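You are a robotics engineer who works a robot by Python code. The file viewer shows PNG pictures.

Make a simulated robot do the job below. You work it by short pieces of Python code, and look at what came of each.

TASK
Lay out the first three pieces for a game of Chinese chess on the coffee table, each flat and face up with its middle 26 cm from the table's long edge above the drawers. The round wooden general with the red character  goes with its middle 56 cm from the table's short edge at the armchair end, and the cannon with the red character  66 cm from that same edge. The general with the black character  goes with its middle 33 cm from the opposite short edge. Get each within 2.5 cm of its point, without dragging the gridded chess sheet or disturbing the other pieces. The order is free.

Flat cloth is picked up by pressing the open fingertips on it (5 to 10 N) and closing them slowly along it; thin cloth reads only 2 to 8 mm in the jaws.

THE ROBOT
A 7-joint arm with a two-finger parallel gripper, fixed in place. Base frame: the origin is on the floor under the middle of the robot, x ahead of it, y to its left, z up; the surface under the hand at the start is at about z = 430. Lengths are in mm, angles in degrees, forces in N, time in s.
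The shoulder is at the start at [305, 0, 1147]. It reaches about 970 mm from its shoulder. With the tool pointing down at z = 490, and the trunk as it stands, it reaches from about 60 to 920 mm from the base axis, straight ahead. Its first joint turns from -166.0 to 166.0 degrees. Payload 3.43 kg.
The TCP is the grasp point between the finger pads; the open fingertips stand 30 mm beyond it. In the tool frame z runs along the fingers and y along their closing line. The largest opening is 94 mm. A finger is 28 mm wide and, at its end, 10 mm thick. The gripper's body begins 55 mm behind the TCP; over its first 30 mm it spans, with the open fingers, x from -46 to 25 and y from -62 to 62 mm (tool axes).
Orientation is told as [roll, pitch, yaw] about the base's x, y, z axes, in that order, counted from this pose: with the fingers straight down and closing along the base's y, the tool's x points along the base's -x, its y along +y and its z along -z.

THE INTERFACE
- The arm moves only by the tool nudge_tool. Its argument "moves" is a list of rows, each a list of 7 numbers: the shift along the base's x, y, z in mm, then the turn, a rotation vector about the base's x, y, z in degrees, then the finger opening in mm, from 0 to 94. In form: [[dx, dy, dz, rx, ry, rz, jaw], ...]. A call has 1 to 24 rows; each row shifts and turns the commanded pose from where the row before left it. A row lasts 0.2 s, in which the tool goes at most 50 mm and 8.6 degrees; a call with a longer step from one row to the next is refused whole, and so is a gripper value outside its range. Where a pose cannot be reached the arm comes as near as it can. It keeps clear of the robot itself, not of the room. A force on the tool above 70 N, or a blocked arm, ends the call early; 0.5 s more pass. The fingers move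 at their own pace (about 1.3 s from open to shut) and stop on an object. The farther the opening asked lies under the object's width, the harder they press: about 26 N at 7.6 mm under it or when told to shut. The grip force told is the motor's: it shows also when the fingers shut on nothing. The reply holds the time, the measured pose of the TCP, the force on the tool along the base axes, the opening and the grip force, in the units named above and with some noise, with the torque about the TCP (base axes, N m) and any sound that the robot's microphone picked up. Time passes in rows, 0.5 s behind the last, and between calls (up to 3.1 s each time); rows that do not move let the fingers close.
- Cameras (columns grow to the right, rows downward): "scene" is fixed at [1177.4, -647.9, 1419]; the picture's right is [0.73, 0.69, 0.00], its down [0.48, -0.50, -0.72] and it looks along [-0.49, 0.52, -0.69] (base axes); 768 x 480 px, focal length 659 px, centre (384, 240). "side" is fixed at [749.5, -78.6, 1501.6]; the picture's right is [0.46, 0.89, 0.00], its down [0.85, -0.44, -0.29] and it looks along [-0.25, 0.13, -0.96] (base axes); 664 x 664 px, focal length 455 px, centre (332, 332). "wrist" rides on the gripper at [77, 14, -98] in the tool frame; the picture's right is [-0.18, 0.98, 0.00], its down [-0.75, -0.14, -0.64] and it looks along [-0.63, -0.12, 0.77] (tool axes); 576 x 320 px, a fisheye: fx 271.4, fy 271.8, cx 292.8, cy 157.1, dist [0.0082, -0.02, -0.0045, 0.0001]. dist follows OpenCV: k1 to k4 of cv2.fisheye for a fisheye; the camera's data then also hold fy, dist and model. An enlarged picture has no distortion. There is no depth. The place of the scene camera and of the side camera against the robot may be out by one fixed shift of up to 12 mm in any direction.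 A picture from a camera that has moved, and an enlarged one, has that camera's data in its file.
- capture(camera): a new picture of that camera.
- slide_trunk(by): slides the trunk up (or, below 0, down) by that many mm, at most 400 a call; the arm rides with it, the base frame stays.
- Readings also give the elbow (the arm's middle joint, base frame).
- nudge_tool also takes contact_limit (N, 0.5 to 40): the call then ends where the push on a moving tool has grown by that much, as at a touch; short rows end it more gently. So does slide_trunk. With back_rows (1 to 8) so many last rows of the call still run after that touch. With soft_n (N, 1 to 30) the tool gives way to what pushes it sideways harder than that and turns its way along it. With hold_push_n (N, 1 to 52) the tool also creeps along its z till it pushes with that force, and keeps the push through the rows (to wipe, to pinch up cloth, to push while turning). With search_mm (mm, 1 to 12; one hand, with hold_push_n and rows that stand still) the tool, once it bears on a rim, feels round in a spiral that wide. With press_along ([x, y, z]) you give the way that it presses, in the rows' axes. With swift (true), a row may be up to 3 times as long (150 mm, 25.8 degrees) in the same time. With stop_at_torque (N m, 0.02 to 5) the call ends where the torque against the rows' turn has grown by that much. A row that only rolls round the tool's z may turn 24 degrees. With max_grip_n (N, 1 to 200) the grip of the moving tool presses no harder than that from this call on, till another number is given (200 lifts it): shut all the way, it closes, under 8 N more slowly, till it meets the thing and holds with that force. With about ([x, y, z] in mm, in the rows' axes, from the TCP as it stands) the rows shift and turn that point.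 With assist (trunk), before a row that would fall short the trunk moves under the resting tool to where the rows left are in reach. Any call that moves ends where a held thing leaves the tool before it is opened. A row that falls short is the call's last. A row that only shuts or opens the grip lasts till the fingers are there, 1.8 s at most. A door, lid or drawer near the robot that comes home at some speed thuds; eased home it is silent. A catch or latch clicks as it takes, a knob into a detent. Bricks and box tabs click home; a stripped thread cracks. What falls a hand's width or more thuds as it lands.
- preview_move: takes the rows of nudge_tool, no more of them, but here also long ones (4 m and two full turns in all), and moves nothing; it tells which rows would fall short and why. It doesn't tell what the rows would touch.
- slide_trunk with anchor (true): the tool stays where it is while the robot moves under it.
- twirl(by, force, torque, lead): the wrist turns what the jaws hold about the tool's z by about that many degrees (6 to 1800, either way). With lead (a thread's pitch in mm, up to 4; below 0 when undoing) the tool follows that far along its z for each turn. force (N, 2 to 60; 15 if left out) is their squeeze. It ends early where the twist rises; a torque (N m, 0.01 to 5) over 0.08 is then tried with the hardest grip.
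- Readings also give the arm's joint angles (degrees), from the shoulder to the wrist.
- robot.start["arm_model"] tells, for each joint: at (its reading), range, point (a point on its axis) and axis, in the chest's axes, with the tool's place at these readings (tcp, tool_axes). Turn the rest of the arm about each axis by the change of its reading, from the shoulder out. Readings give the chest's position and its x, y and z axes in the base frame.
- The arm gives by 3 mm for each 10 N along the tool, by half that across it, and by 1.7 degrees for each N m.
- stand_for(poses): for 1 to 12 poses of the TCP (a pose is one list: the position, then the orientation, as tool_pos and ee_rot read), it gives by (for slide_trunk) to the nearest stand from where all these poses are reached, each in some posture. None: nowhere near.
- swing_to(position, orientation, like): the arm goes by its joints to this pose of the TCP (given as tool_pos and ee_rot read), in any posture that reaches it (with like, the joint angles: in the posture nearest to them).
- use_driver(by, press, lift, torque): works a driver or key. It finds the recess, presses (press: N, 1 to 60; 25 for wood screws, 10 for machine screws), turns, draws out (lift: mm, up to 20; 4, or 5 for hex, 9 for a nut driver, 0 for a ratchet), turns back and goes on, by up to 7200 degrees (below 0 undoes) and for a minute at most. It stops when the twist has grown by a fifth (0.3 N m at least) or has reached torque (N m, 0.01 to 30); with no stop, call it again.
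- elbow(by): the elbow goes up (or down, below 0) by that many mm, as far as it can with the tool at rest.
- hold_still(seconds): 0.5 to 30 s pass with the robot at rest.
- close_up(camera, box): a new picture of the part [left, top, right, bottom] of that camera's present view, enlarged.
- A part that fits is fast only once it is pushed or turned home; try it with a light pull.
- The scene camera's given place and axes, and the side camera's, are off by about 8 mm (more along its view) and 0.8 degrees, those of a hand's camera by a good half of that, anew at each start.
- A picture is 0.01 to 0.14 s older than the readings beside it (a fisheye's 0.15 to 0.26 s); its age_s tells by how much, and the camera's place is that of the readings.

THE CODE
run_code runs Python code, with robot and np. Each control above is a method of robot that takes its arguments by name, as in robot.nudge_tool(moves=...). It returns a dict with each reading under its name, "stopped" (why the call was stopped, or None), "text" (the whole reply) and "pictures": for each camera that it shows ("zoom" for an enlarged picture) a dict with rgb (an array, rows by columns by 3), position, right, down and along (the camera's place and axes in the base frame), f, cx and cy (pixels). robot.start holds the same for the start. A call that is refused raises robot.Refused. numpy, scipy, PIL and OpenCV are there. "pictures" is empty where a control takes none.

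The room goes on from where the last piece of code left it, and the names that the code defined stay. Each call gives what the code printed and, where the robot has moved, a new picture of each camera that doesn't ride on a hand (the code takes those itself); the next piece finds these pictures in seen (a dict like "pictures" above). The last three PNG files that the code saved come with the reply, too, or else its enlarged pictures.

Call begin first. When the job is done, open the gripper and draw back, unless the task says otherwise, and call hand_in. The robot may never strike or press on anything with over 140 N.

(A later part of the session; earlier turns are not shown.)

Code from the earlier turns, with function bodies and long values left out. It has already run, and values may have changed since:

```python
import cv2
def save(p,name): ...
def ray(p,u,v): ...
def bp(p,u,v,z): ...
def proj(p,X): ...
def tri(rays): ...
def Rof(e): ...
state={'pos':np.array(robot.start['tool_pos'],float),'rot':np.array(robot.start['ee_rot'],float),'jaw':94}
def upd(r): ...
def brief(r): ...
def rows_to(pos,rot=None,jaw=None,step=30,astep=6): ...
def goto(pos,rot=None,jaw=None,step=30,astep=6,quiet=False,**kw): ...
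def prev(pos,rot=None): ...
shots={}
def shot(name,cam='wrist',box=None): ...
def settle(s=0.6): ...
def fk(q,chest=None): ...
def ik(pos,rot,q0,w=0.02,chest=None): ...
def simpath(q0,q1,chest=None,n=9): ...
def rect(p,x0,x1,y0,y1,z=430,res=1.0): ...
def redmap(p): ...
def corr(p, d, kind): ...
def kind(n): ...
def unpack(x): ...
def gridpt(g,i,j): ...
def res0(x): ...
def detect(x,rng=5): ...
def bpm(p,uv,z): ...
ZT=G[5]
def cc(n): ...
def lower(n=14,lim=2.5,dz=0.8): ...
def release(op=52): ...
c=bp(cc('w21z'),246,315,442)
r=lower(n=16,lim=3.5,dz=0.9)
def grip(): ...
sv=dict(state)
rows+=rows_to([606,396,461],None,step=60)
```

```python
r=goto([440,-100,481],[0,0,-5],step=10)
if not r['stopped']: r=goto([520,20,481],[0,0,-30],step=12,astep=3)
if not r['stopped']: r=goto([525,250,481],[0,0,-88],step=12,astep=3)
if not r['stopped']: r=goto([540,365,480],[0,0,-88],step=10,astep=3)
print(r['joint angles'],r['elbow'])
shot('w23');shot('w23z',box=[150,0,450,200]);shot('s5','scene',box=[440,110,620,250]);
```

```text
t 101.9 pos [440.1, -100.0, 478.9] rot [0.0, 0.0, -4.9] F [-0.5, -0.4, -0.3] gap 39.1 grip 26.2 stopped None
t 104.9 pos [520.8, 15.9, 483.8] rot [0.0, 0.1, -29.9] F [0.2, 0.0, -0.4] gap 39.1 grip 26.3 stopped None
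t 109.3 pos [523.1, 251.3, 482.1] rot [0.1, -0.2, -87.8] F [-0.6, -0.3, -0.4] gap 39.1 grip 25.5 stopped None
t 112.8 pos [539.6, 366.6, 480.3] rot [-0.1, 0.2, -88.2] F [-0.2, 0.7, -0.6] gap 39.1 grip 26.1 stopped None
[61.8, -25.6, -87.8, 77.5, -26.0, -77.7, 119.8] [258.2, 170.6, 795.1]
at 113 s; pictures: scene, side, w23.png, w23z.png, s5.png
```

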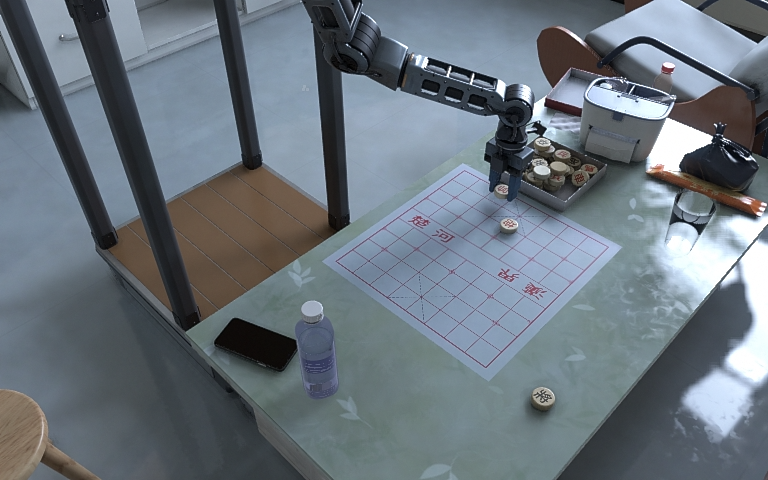

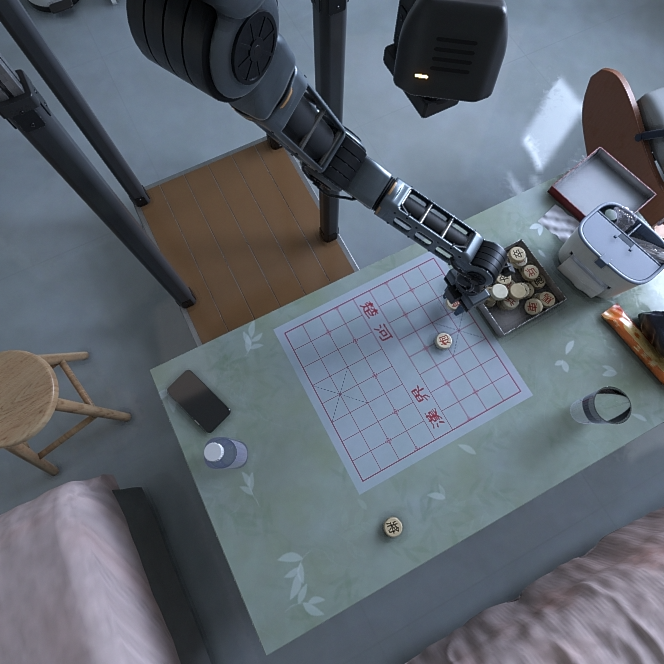

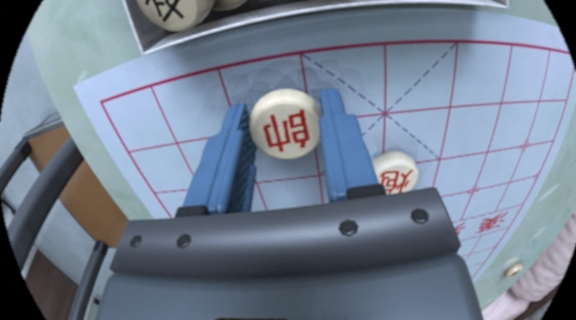

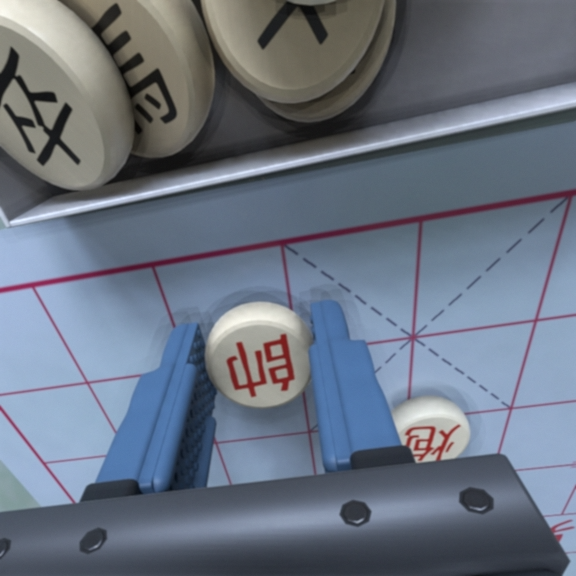

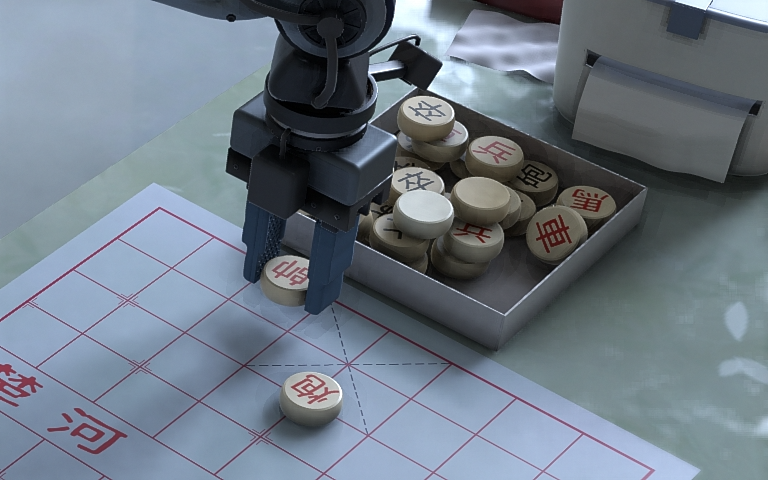

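```python
p=cc('w23z')
print('rim',bp(p,300,152,455),bp(p,570,90,455),'foot',bp(p,300,170,429),bp(p,570,112,429),'line',bp(p,420,217,429),bp(p,413,337,429),'piece',bp(p,259,362,state['pos'][2]-16))
prev([606,394,476],[0,0,-90]);prev([606,394,460],[0,0,-90])
r=goto([604,380,478],[0,0,-90],step=8)
r=goto([606,394,472],[0,0,-90],step=4);brief(settle())
print(r['joint angles'])
shot('w24z',box=[200,20,400,180]);shot('s6','scene',box=[480,150,580,240]);
```

```text
rim [561.73 427.77 455.  ] [626.77 430.74 455.  ] foot [562.2  419.09 429.  ] [643.26 422.17 429.  ] line [601.7  398.76 429.  ] [602.9 350.7 429. ] piece [541.55 370.99 464.3 ]
every row is in reach
every row is in reach
t 115.0 pos [603.8, 379.7, 477.0] rot [0.2, -0.3, -89.7] F [0.2, 0.0, 0.1] gap 39.1 grip 25.9 stopped None
t 116.3 pos [607.4, 393.6, 471.4] rot [-0.3, 0.1, -90.2] F [-0.3, -0.5, -0.3] gap 39.1 grip 25.8 stopped None
t 116.9 pos [607.3, 393.9, 471.7] rot [-0.3, 0.2, -90.1] F [-0.1, 0.0, -0.3] gap 39.1 grip 25.7 stopped None
[85.4, -32.2, -99.3, 62.2, -33.5, -71.6, 117.8]
at 117 s; pictures: scene, side, w24z.png, s6.png
```

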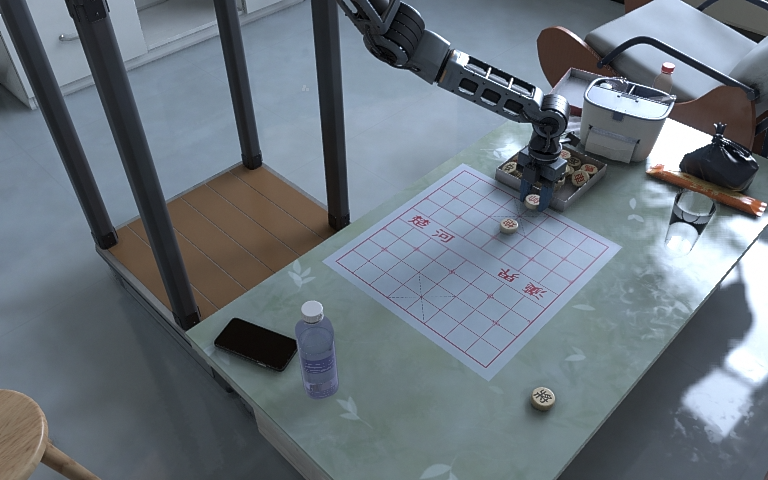

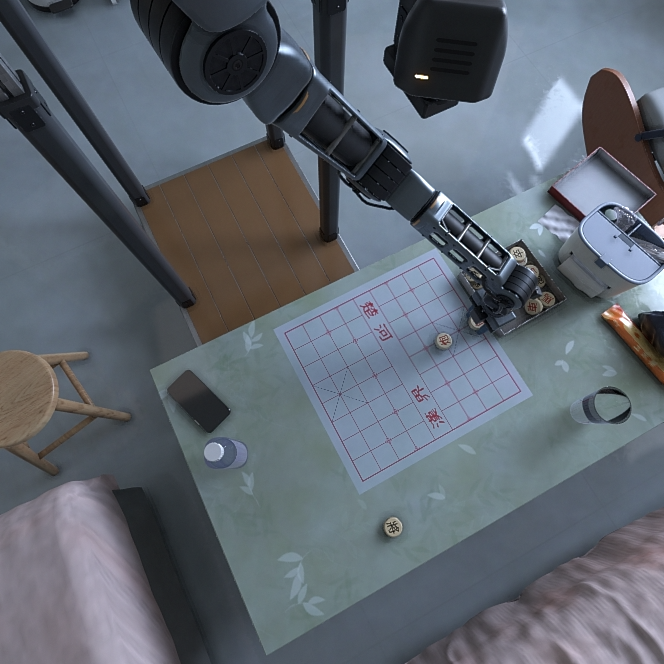

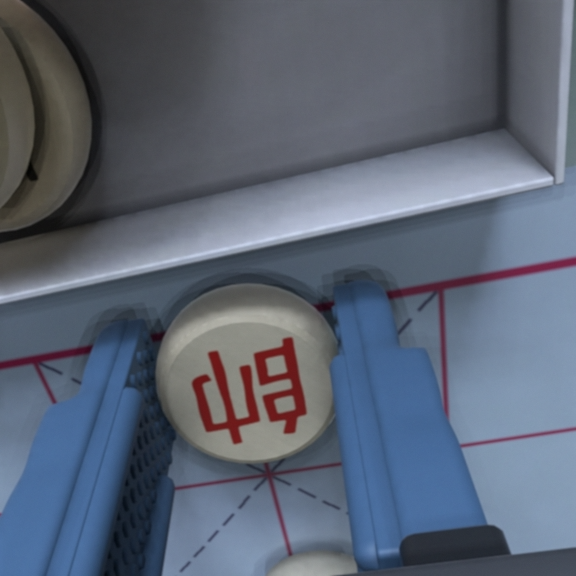

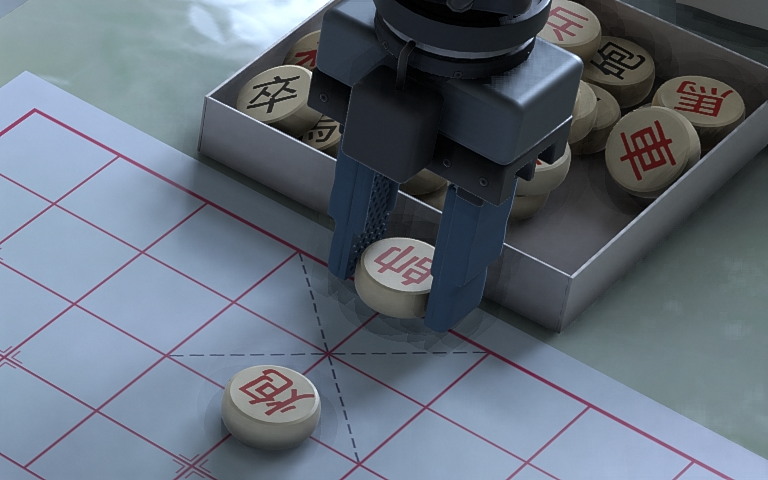

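```python
r=lower(n=20,lim=2.5,dz=0.8)
if r['stopped'] and 459<state['pos'][2]<462.5:
    release()
    brief(settle())
    shot('w25');shot('w25z',box=[200,0,400,140]);
print(state['last']['joint angles'])
```

```text
t 120.5 pos [606.9, 393.6, 461.0] rot [-0.3, 0.2, -90.1] F [0.1, 0.6, -0.3] gap 39.1 grip 26.2 stopped stopped in row 16: the force on the tool changed by as much as was asked; the commanded pose now lies on the row's line, as far along as the tool got
mean [-0.14, 0.24, -0.16] [606.9, 393.7, 461.0] [-0.02, -0.04, 0.06]
t 121.6 pos [608.4, 393.3, 461.2] rot [-0.3, 0.2, -90.2] F [0.0, -0.1, -0.2] gap 39.1 grip 26.3 stopped None
t 122.8 pos [608.2, 393.0, 461.4] rot [-0.4, 0.0, -90.3] F [-1.1, 1.5, 0.2] gap 52.1 grip 0.2 stopped None
t 124.8 pos [606.6, 393.3, 561.7] rot [-0.3, 0.1, -90.1] F [0.7, -0.6, -0.3] gap 52.1 grip 0.0 stopped None
t 125.4 pos [606.6, 393.2, 561.2] rot [-0.4, -0.1, -90.2] F [0.9, 0.3, 0.2] gap 52.1 grip 0.2 stopped None
[77.2, -33.7, -96.8, 80.5, -33.4, -86.1, 114.0]
at 125 s; pictures: scene, side, w25.png, w25z.png
```

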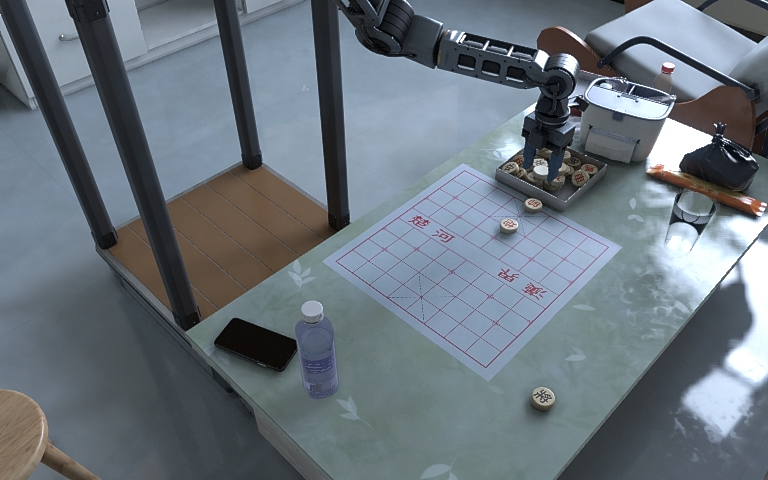

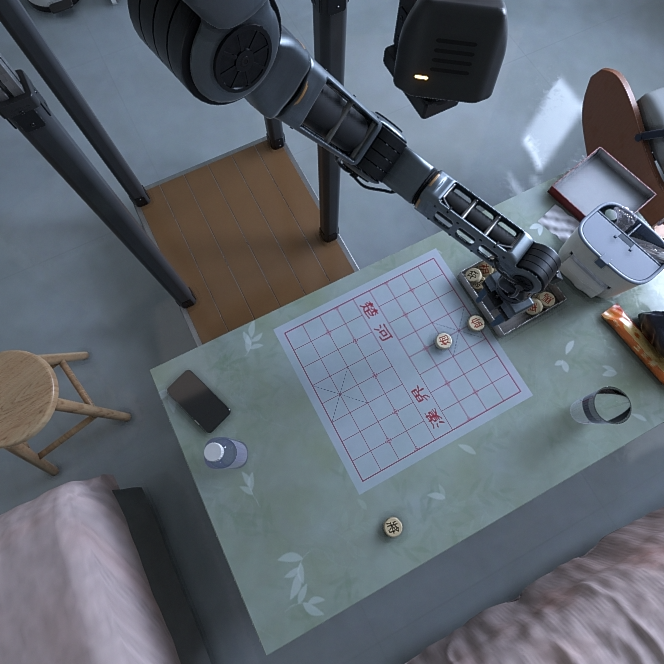

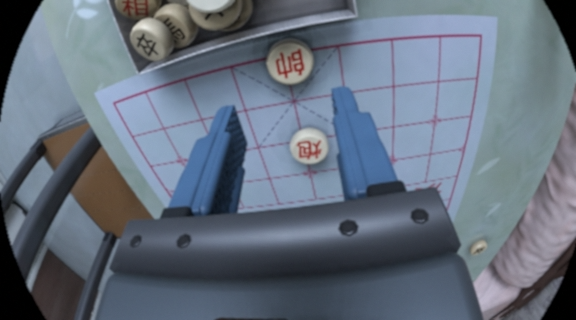

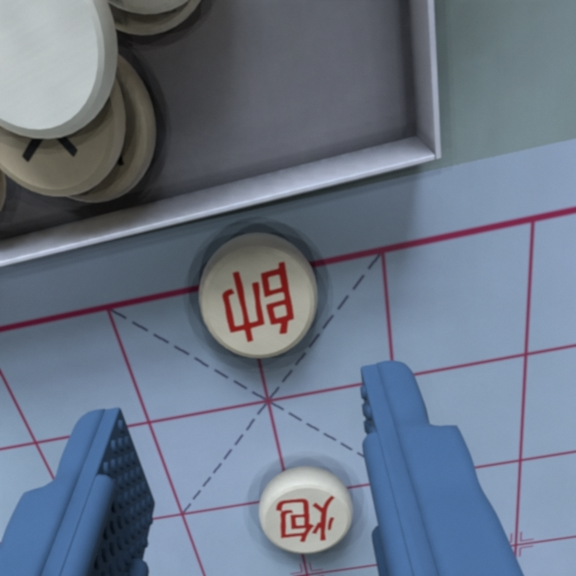

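```python
print(bp(cc('w25z'),259,302,442),bp(cc('w25z'),307,519,442))
r=robot.slide_trunk(by=40);upd(r);brief(r)
q=state['last']['joint angles']
qq,e=ik(np.array([740,60,620.]),[0,0,0],np.array([-8,10,0,90,0,-100,8.]));print(qq,e);simpath(q,qq)
prev([740,60,620],[0,0,0])
```

```text
[610.4  393.05 442.  ] [612.98 298.91 442.  ]
t 126.5 pos [606.7, 392.9, 601.6] rot [-0.4, -0.1, -90.2] F [-0.3, 0.8, 0.0] gap 52.1 grip 0.0 stopped None
[  -7.84    5.81    0.12   94.15   -0.02 -100.01    7.73] 0.000689561466008614
0.0 tcp [607.35 394.03 604.13] z-axis [-0.01, 0.0, -1.0] elbow [293.47 229.83 864.62] wrist [608.35 393.87 809.13]
0.12 tcp [555.73 332.28 549.93] z-axis [-0.11, -0.05, -0.99] elbow [266.2  190.13 842.55] wrist [579.15 342.57 753.33]
0.25 tcp [528.49 261.39 513.8 ] z-axis [-0.19, -0.1, -0.98] elbow [252.27 146.78 824.4 ] wrist [566.35 282.22 714.19]
0.38 tcp [526.59 190.52 495.63] z-axis [-0.22, -0.14, -0.97] elbow [251.91 103.9  810.44] wrist [571.32 219.86 693.53]
0.5 tcp [547.66 128.19 494.54] z-axis [-0.22, -0.17, -0.96] elbow [264.1   65.44 800.75] wrist [592.45 162.47 691.62]
0.62 tcp [586.59  81.13 508.89] z-axis [-0.19, -0.17, -0.97] elbow [286.73  34.87 795.29] wrist [625.61 115.69 707.16]
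0.75 tcp [636.53  53.56 536.48] z-axis [-0.14, -0.14, -0.98] elbow [316.79  14.82 793.82] wrist [665.1   82.87 737.35]
0.88 tcp [690.01  46.9  574.55] z-axis [-0.07, -0.09, -0.99] elbow [350.71   6.94 796.  ] wrist [704.94  64.78 778.23]
1.0 tcp [740.  60. 620.] z-axis [-0.0, -0.0, -1.0] elbow [384.68  11.73 801.39] wrist [740.    59.94 825.  ]
every row is in reach
at 126 s; pictures: scene, side
```

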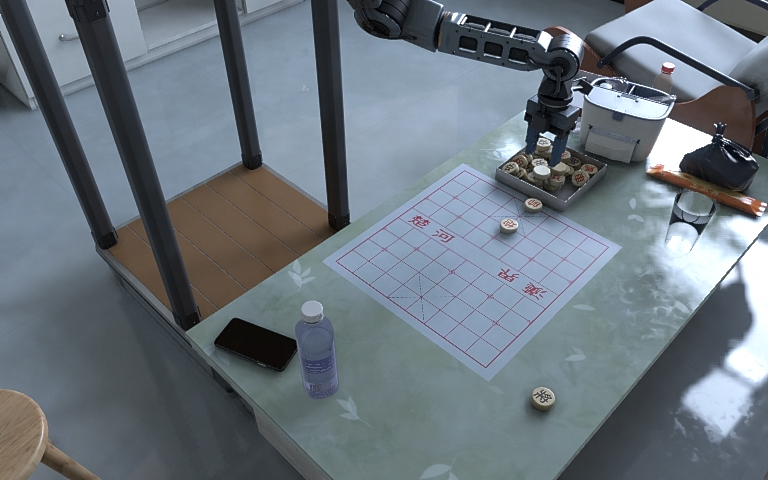

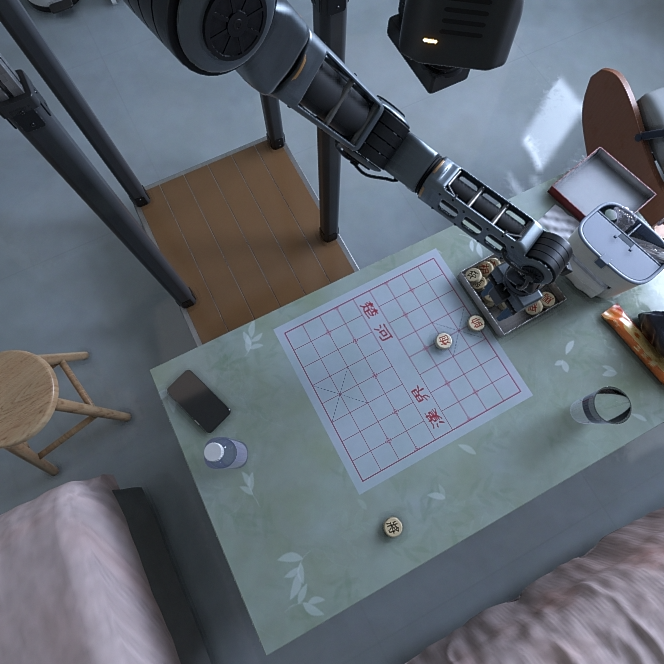

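```python
r=robot.slide_trunk(by=100);upd(r);brief(r)
r=robot.swing_to(position=[740,60,720],orientation=[0,0,0],like=[float(v) for v in qq]);upd(r);brief(r);print(r['joint angles'],r['chest position'])
prev([900,-10,790],[0,0,0])
goto([880,-10,800],[0,0,0],jaw=62)
r=robot.slide_trunk(by=-255);upd(r);brief(r);print(r['joint angles'],r['chest position'],r['elbow'])
prev([920,-18,460],[0,0,0])
goto([920,-18,492],[0,0,0],step=12);brief(settle());print(state['last']['joint angles'])
shot('w26');shot('w26z',box=[200,20,400,180]);
```

```text
t 128.3 pos [608.5, 392.9, 700.2] rot [-0.4, -0.1, -90.2] F [-0.3, 0.3, 0.0] gap 52.1 grip 0.0 stopped None
t 132.6 pos [739.8, 60.1, 720.4] rot [-0.3, 0.0, -0.1] F [-0.6, 0.3, -0.2] gap 52.1 grip 0.0 stopped None
[-5.7, 5.8, -2.5, 94.3, -0.1, -99.9, 8.3] [307.5, -0.7, 1299.8]
every row is in reach
t 134.7 pos [879.7, -9.7, 800.9] rot [0.3, 0.2, -0.1] F [0.4, 0.2, -0.5] gap 62.4 grip 0.0 stopped None
t 138.3 pos [879.0, -10.0, 545.7] rot [0.3, 0.2, -0.1] F [-0.7, -0.7, -1.3] gap 62.4 grip 0.1 stopped None
[-0.8, 27.1, 2.9, 77.1, -0.9, -104.2, -2.0] [306.3, -0.2, 1043.0] [522.6, 2.3, 702.7]
every row is in reach
t 139.9 pos [920.3, -18.3, 490.7] rot [0.0, 0.1, -0.1] F [-0.7, 0.7, -0.8] gap 62.4 grip 0.2 stopped None
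t 140.5 pos [919.8, -18.1, 490.6] rot [0.0, 0.0, 0.0] F [0.1, -0.5, 0.5] gap 62.4 grip 0.0 stopped None
[0.3, 33.9, 2.8, 57.1, -1.5, -90.8, -2.6]
at 140 s; pictures: scene, side, w26.png, w26z.png
```

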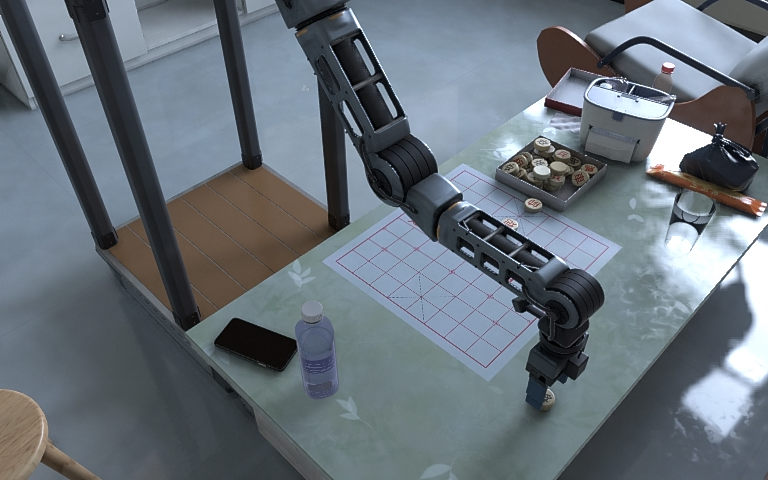

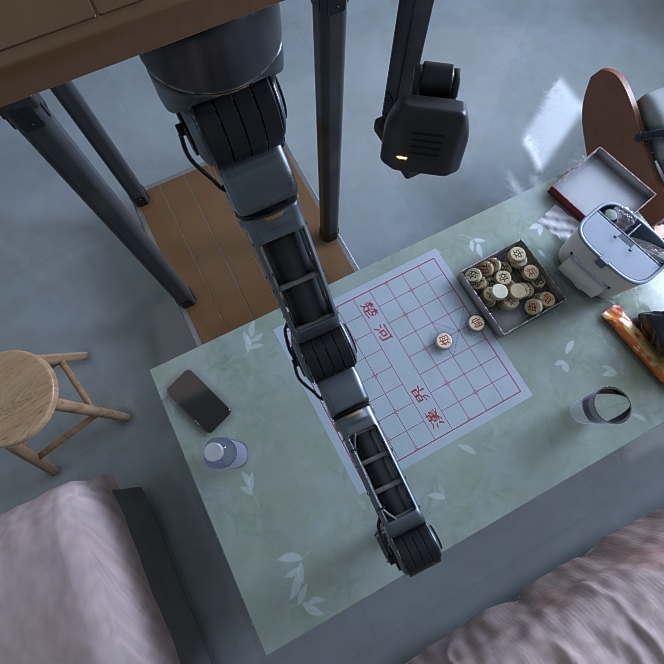

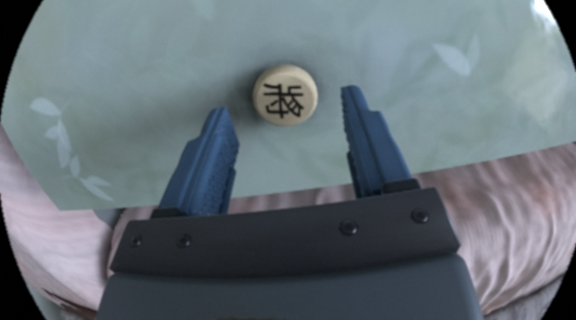

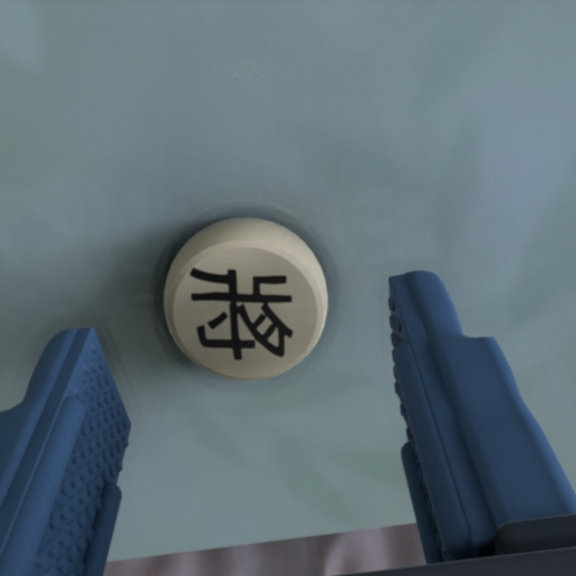

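```python
c=bp(cc('w26z'),245,310,442);print(c)
goto([c[0]+1.5,c[1]-0.5,469],[0,0,0],step=8)
r=lower(n=16,lim=3.5,dz=0.9)
shot('w27z',box=[200,20,400,180]);
```

```text
[916.61 -18.24 442.  ]
t 141.5 pos [917.2, -19.3, 468.6] rot [0.0, 0.0, 0.0] F [-0.4, 0.3, 0.6] gap 62.4 grip 0.1 stopped None
t 144.6 pos [920.7, -19.2, 459.7] rot [0.0, 0.0, 0.0] F [0.0, 0.3, 0.1] gap 62.4 grip 0.0 stopped stopped in row 13: the force on the tool changed by as much as was asked; the commanded pose now lies on the row's line, as far along as the tool got
mean [-0.19, -0.36, -0.05] [920.7, -19.1, 459.8] [0.02, 0.01, -0.01]
at 145 s; pictures: scene, side, w27z.png
```

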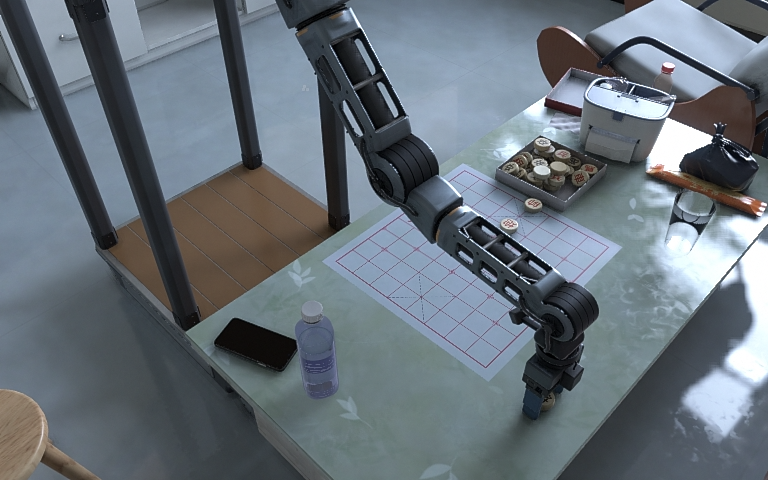

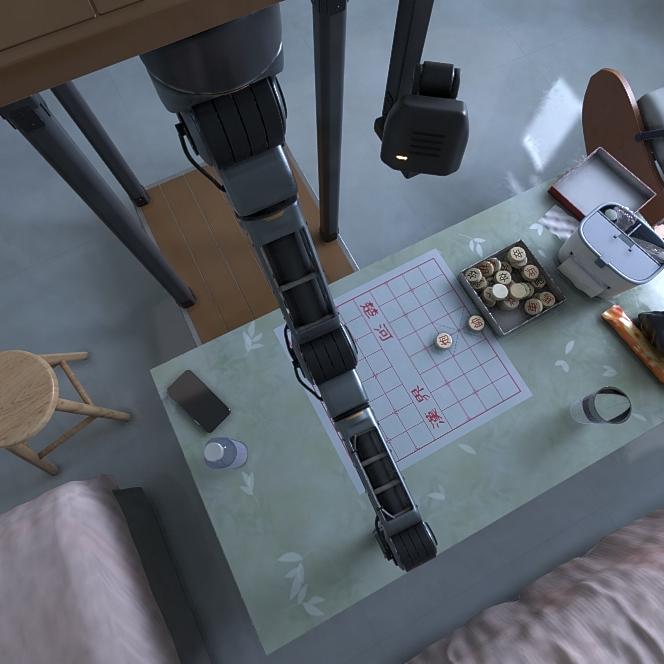

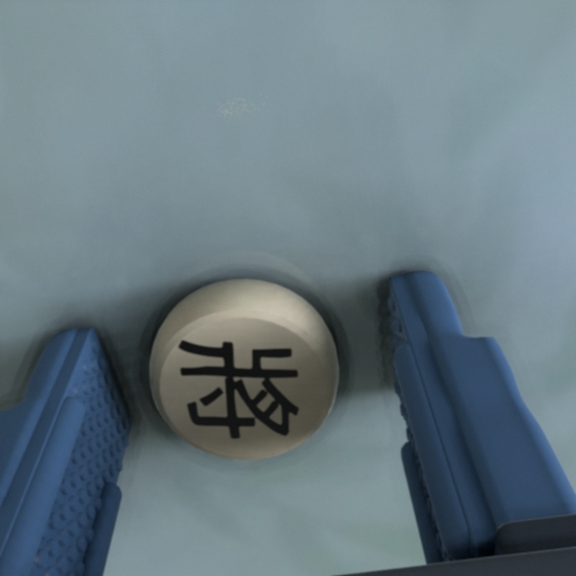

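```python
grip()
prev([607,-35,476],[0,0,0])
for chz in (1043,1100):
    qq,e=ik(np.array([607,-35,478.]),[0,0,0],np.array([5,0,0,100,0,-100,-5.]),chest=[306,0,chz]);print(chz,qq,e,fk(qq,[306,0,chz])[2][3])
```

```text
t 145.9 pos [918.1, -19.4, 460.8] rot [-0.1, 0.0, 0.5] F [0.8, 0.4, 0.1] gap 50.2 grip 0.0 stopped None
t 147.1 pos [918.3, -19.1, 461.2] rot [-0.1, 0.0, 0.5] F [-1.2, 0.2, -0.1] gap 39.2 grip 26.5 stopped None
t 148.5 pos [918.4, -17.6, 473.5] rot [-0.1, 0.0, 0.5] F [0.5, 0.1, 0.7] gap 39.2 grip 25.7 stopped None
t 151.0 pos [918.5, -17.6, 473.5] rot [-0.1, 0.0, 0.5] F [-0.4, 0.5, -0.5] gap 39.2 grip 25.3 stopped None
every row is in reach
1043 [   5.47  -13.12    0.91  115.71    0.19 -102.64   -6.31] 0.0020235231172989984 [252.07   4.34 642.93]
1100 [  5.45 -13.38   0.9  106.83   0.19 -93.5   -6.3 ] 0.0017718526846238298 [250.25   4.49 700.17]
at 151 s; pictures: scene, side, ga.png, gb.png
```

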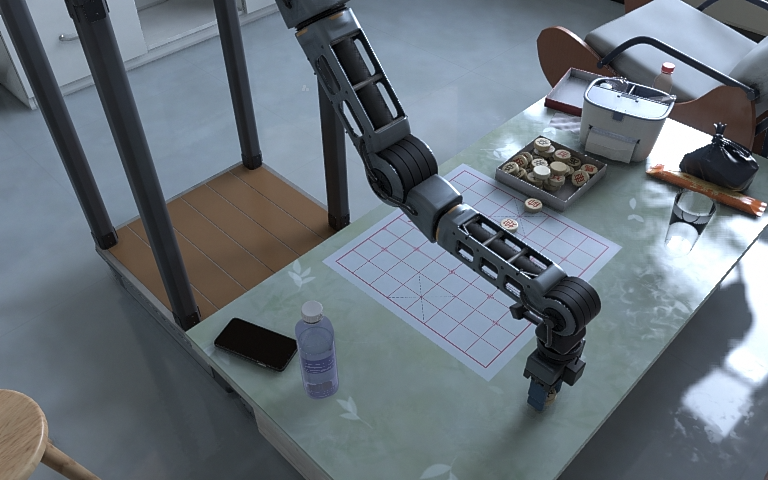

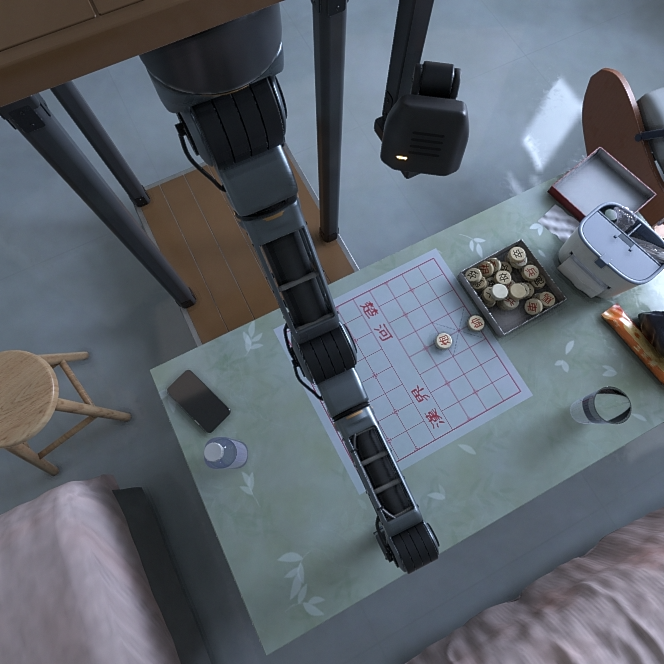

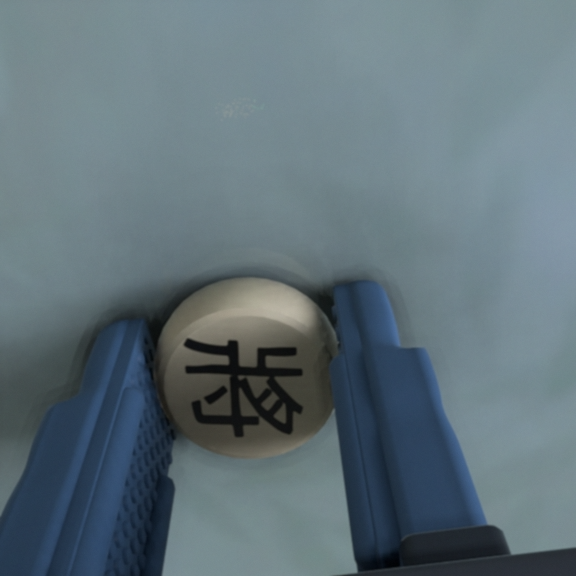

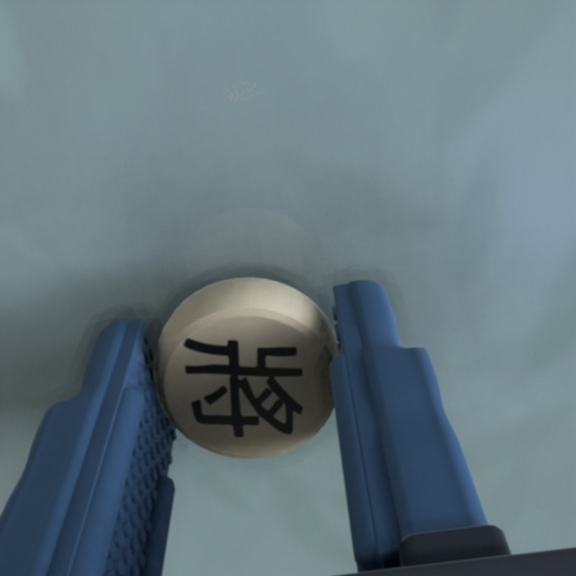

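```python
r=goto([860,-20,480],[0,0,0],step=10)
if not r['stopped']: r=goto([650,-33,480],[0,0,0],step=12)
if not r['stopped']: r=goto([607,-35,471],[0,0,0],step=8)
print(r['joint angles'])
if not r['stopped']: r=lower(n=20,lim=2.5,dz=0.8)
shot('w28z',box=[200,20,400,180]);
```

```text
t 152.6 pos [859.1, -21.2, 481.2] rot [0.0, 0.2, -0.1] F [-0.1, -0.1, -0.5] gap 39.2 grip 26.2 stopped None
t 156.5 pos [651.5, -33.2, 477.7] rot [0.0, 0.2, -0.1] F [0.1, -0.5, -0.5] gap 39.2 grip 25.9 stopped None
t 158.6 pos [607.0, -35.7, 471.7] rot [0.1, -0.4, 0.0] F [-0.2, 0.0, 0.0] gap 39.2 grip 26.4 stopped None
[1.6, -13.6, 4.1, 115.2, 1.0, -101.0, -5.3]
t 162.2 pos [607.3, -34.9, 461.8] rot [0.1, -0.4, -0.1] F [-0.2, -0.1, 1.4] gap 39.2 grip 26.5 stopped stopped in row 15: the force on the tool changed by as much as was asked; the commanded pose now lies on the row's line, as far along as the tool got
mean [0.06, -0.23, 1.17] [607.3, -34.8, 461.8] [-0.02, 0.02, -0.01]
at 163 s; pictures: scene, side, w28z.png
```

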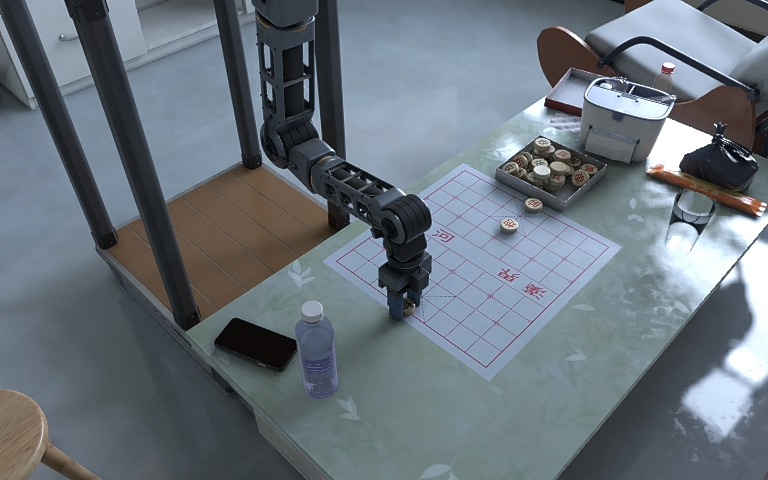

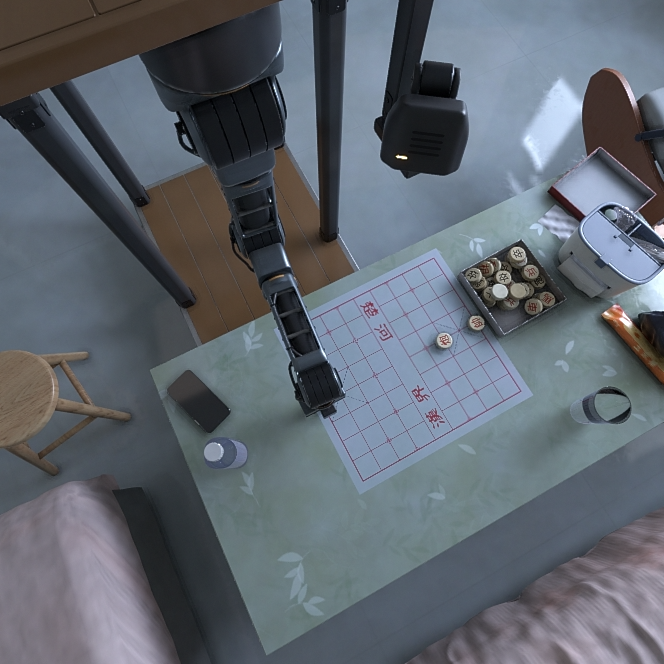

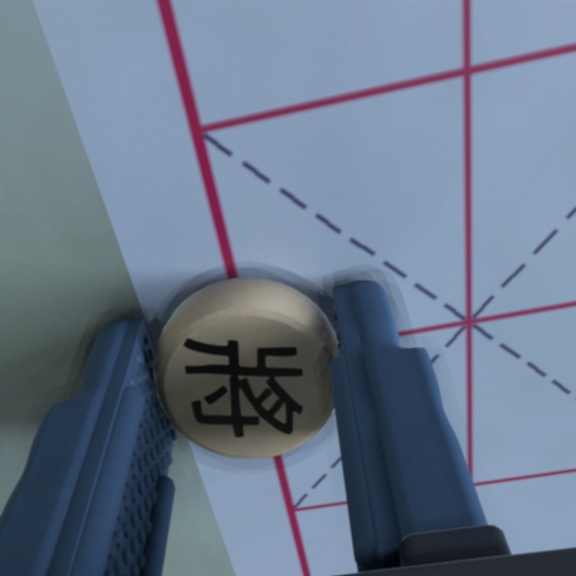

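```python
r=robot.nudge_tool(moves=[[0,0,0.7,0,0,0,25]]);upd(r);brief(r)
r=robot.nudge_tool(moves=[[0,0,0,0,0,0,52]]*3);upd(r);state['jaw']=52;brief(r)
r=robot.nudge_tool(moves=[[0,0,5,0,0,0,52]]*7);upd(r);brief(r)
r=robot.slide_trunk(by=160);upd(r);brief(r)
goto([430,0,670],[0,0,0],jaw=94,step=20);brief(settle(1.5))
shot('sF','scene',box=[310,155,640,390]);shot('dF','side',box=[265,235,545,505]);
shot('dB','side',box=[440,220,590,370]);
```

```text
t 163.1 pos [607.0, -35.4, 462.2] rot [0.1, -0.4, 0.0] F [-0.4, -0.7, -0.2] gap 39.2 grip 25.3 stopped None
t 164.5 pos [608.9, -35.5, 461.8] rot [0.1, -0.4, 0.0] F [0.2, 0.0, -0.4] gap 52.4 grip 0.0 stopped None
t 166.2 pos [607.7, -34.5, 495.4] rot [0.1, -0.4, 0.0] F [-0.3, 0.2, 0.0] gap 52.4 grip 0.1 stopped None
t 168.7 pos [609.1, -34.2, 655.7] rot [0.1, -0.4, 0.0] F [-1.0, -0.4, -0.7] gap 52.4 grip 0.0 stopped None
t 171.1 pos [427.3, -2.1, 672.3] rot [0.0, -0.3, 0.0] F [0.2, -0.5, -0.1] gap 93.7 grip 0.1 stopped None
t 172.6 pos [427.7, -2.1, 672.1] rot [-0.1, -0.3, 0.0] F [0.1, -0.1, 0.1] gap 93.7 grip 0.0 stopped None
at 173 s; pictures: scene, side, sF.png, dF.png, dB.png
```

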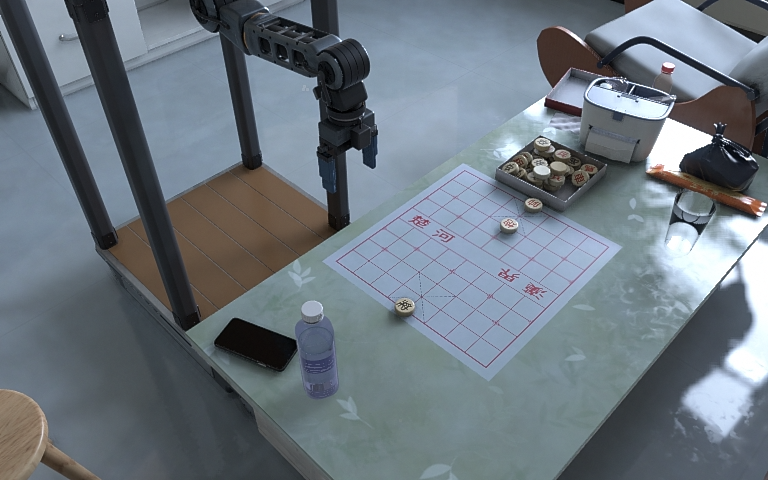

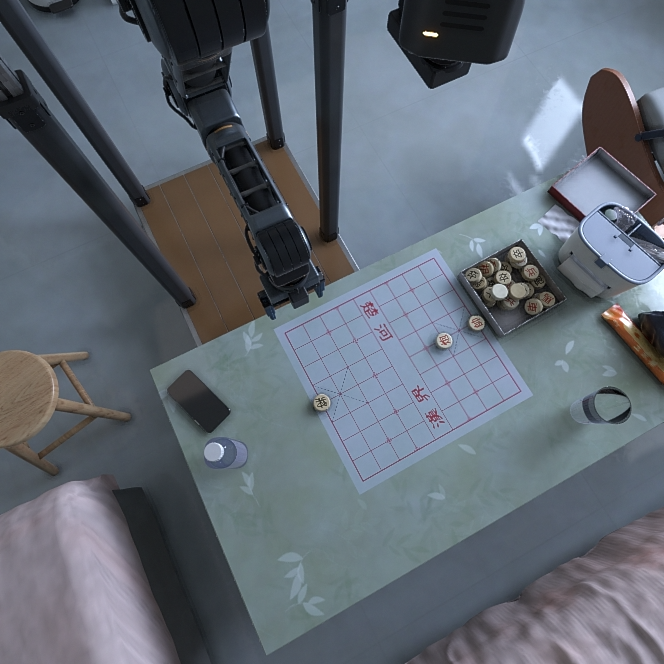

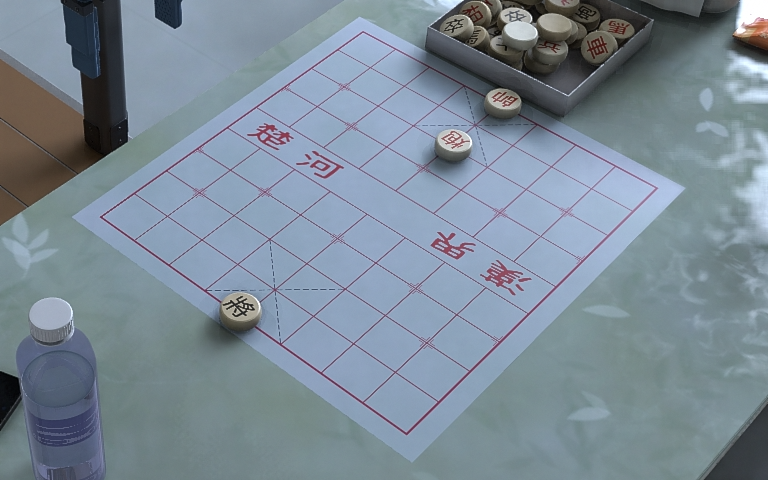

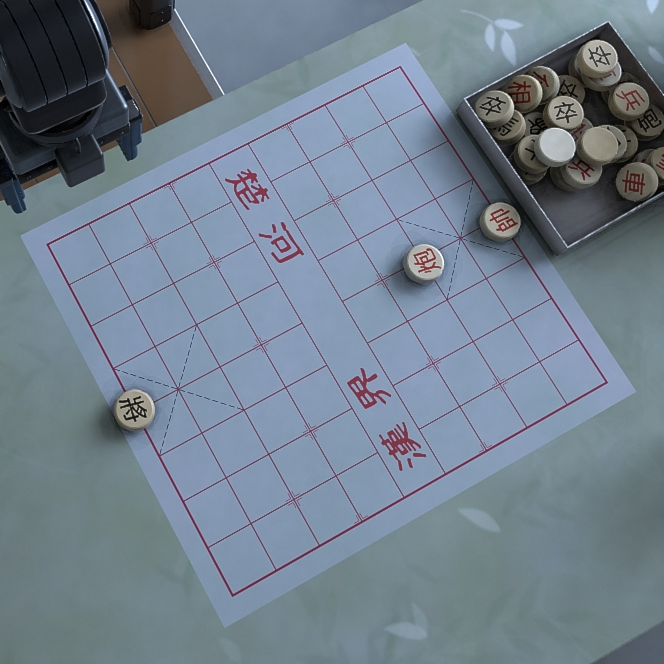

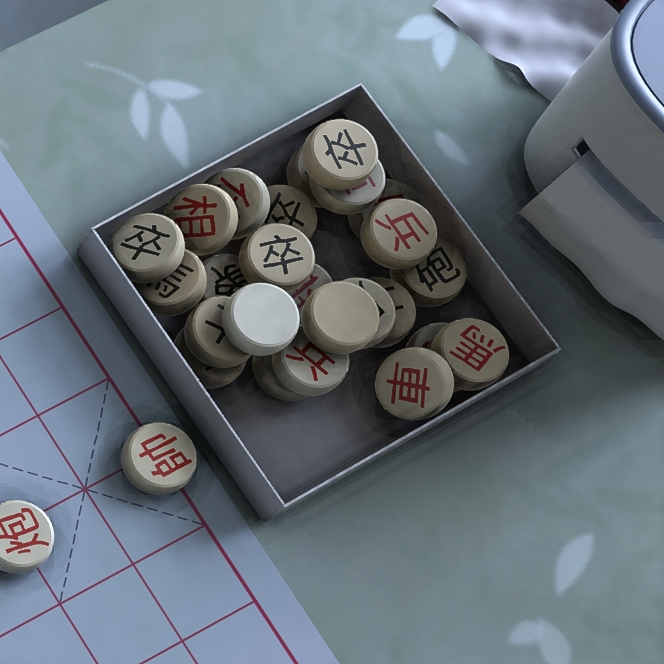

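```python
for n,a,b in [('redG',(503,99),(502,220)),('can',(454,141),(425,262)),('blkG',(240,307),(133,409))]:
    X,e=tri([ray(cc('sF'),*a),ray(cc('dF'),*b)])
    print(n,X,np.round(e,1),'from drawer edge',round(X[0]-346),'from armchair end',round(957-X[1]),'from other end',round(X[1]+365))
A=redmap(shots['dS']).astype(np.float32);B=redmap(shots['dF']).astype(np.float32)
for (u,v) in [(48,243),(402,66),(607,383),(231,595)]:
    a=A[v-20:v+20,u-20:u+20];b=B[v-20:v+20,u-20:u+20]
    w=np.eye(2,3,dtype=np.float32);_,w=cv2.findTransformECC(a,b,w,cv2.MOTION_TRANSLATION)
    print((u,v),bp(cc('dS'),u+w[0,2],v+w[1,2],ZT)-bp(cc('dS'),u,v,ZT))
```

```text
redG [608.15 393.47 440.  ] [0.3 0.3] from drawer edge 262 from armchair end 564 from other end 758
can [610.63 299.29 439.44] [0.1 0.1] from drawer edge 265 from armchair end 658 from other end 664
blkG [608.43 -35.23 441.85] [0.1 0.1] from drawer edge 262 from armchair end 992 from other end 330
(48, 243) [ 1.34 -1.17  0.  ]
(402, 66) [-0.97 -1.17  0.  ]
(607, 383) [-0.99  0.88  0.  ]
(231, 595) [1.3 0.9 0. ]
at 173 s; pictures: none, as the robot has not moved
```

Request:
hand_in()

```text
Handed in.
```

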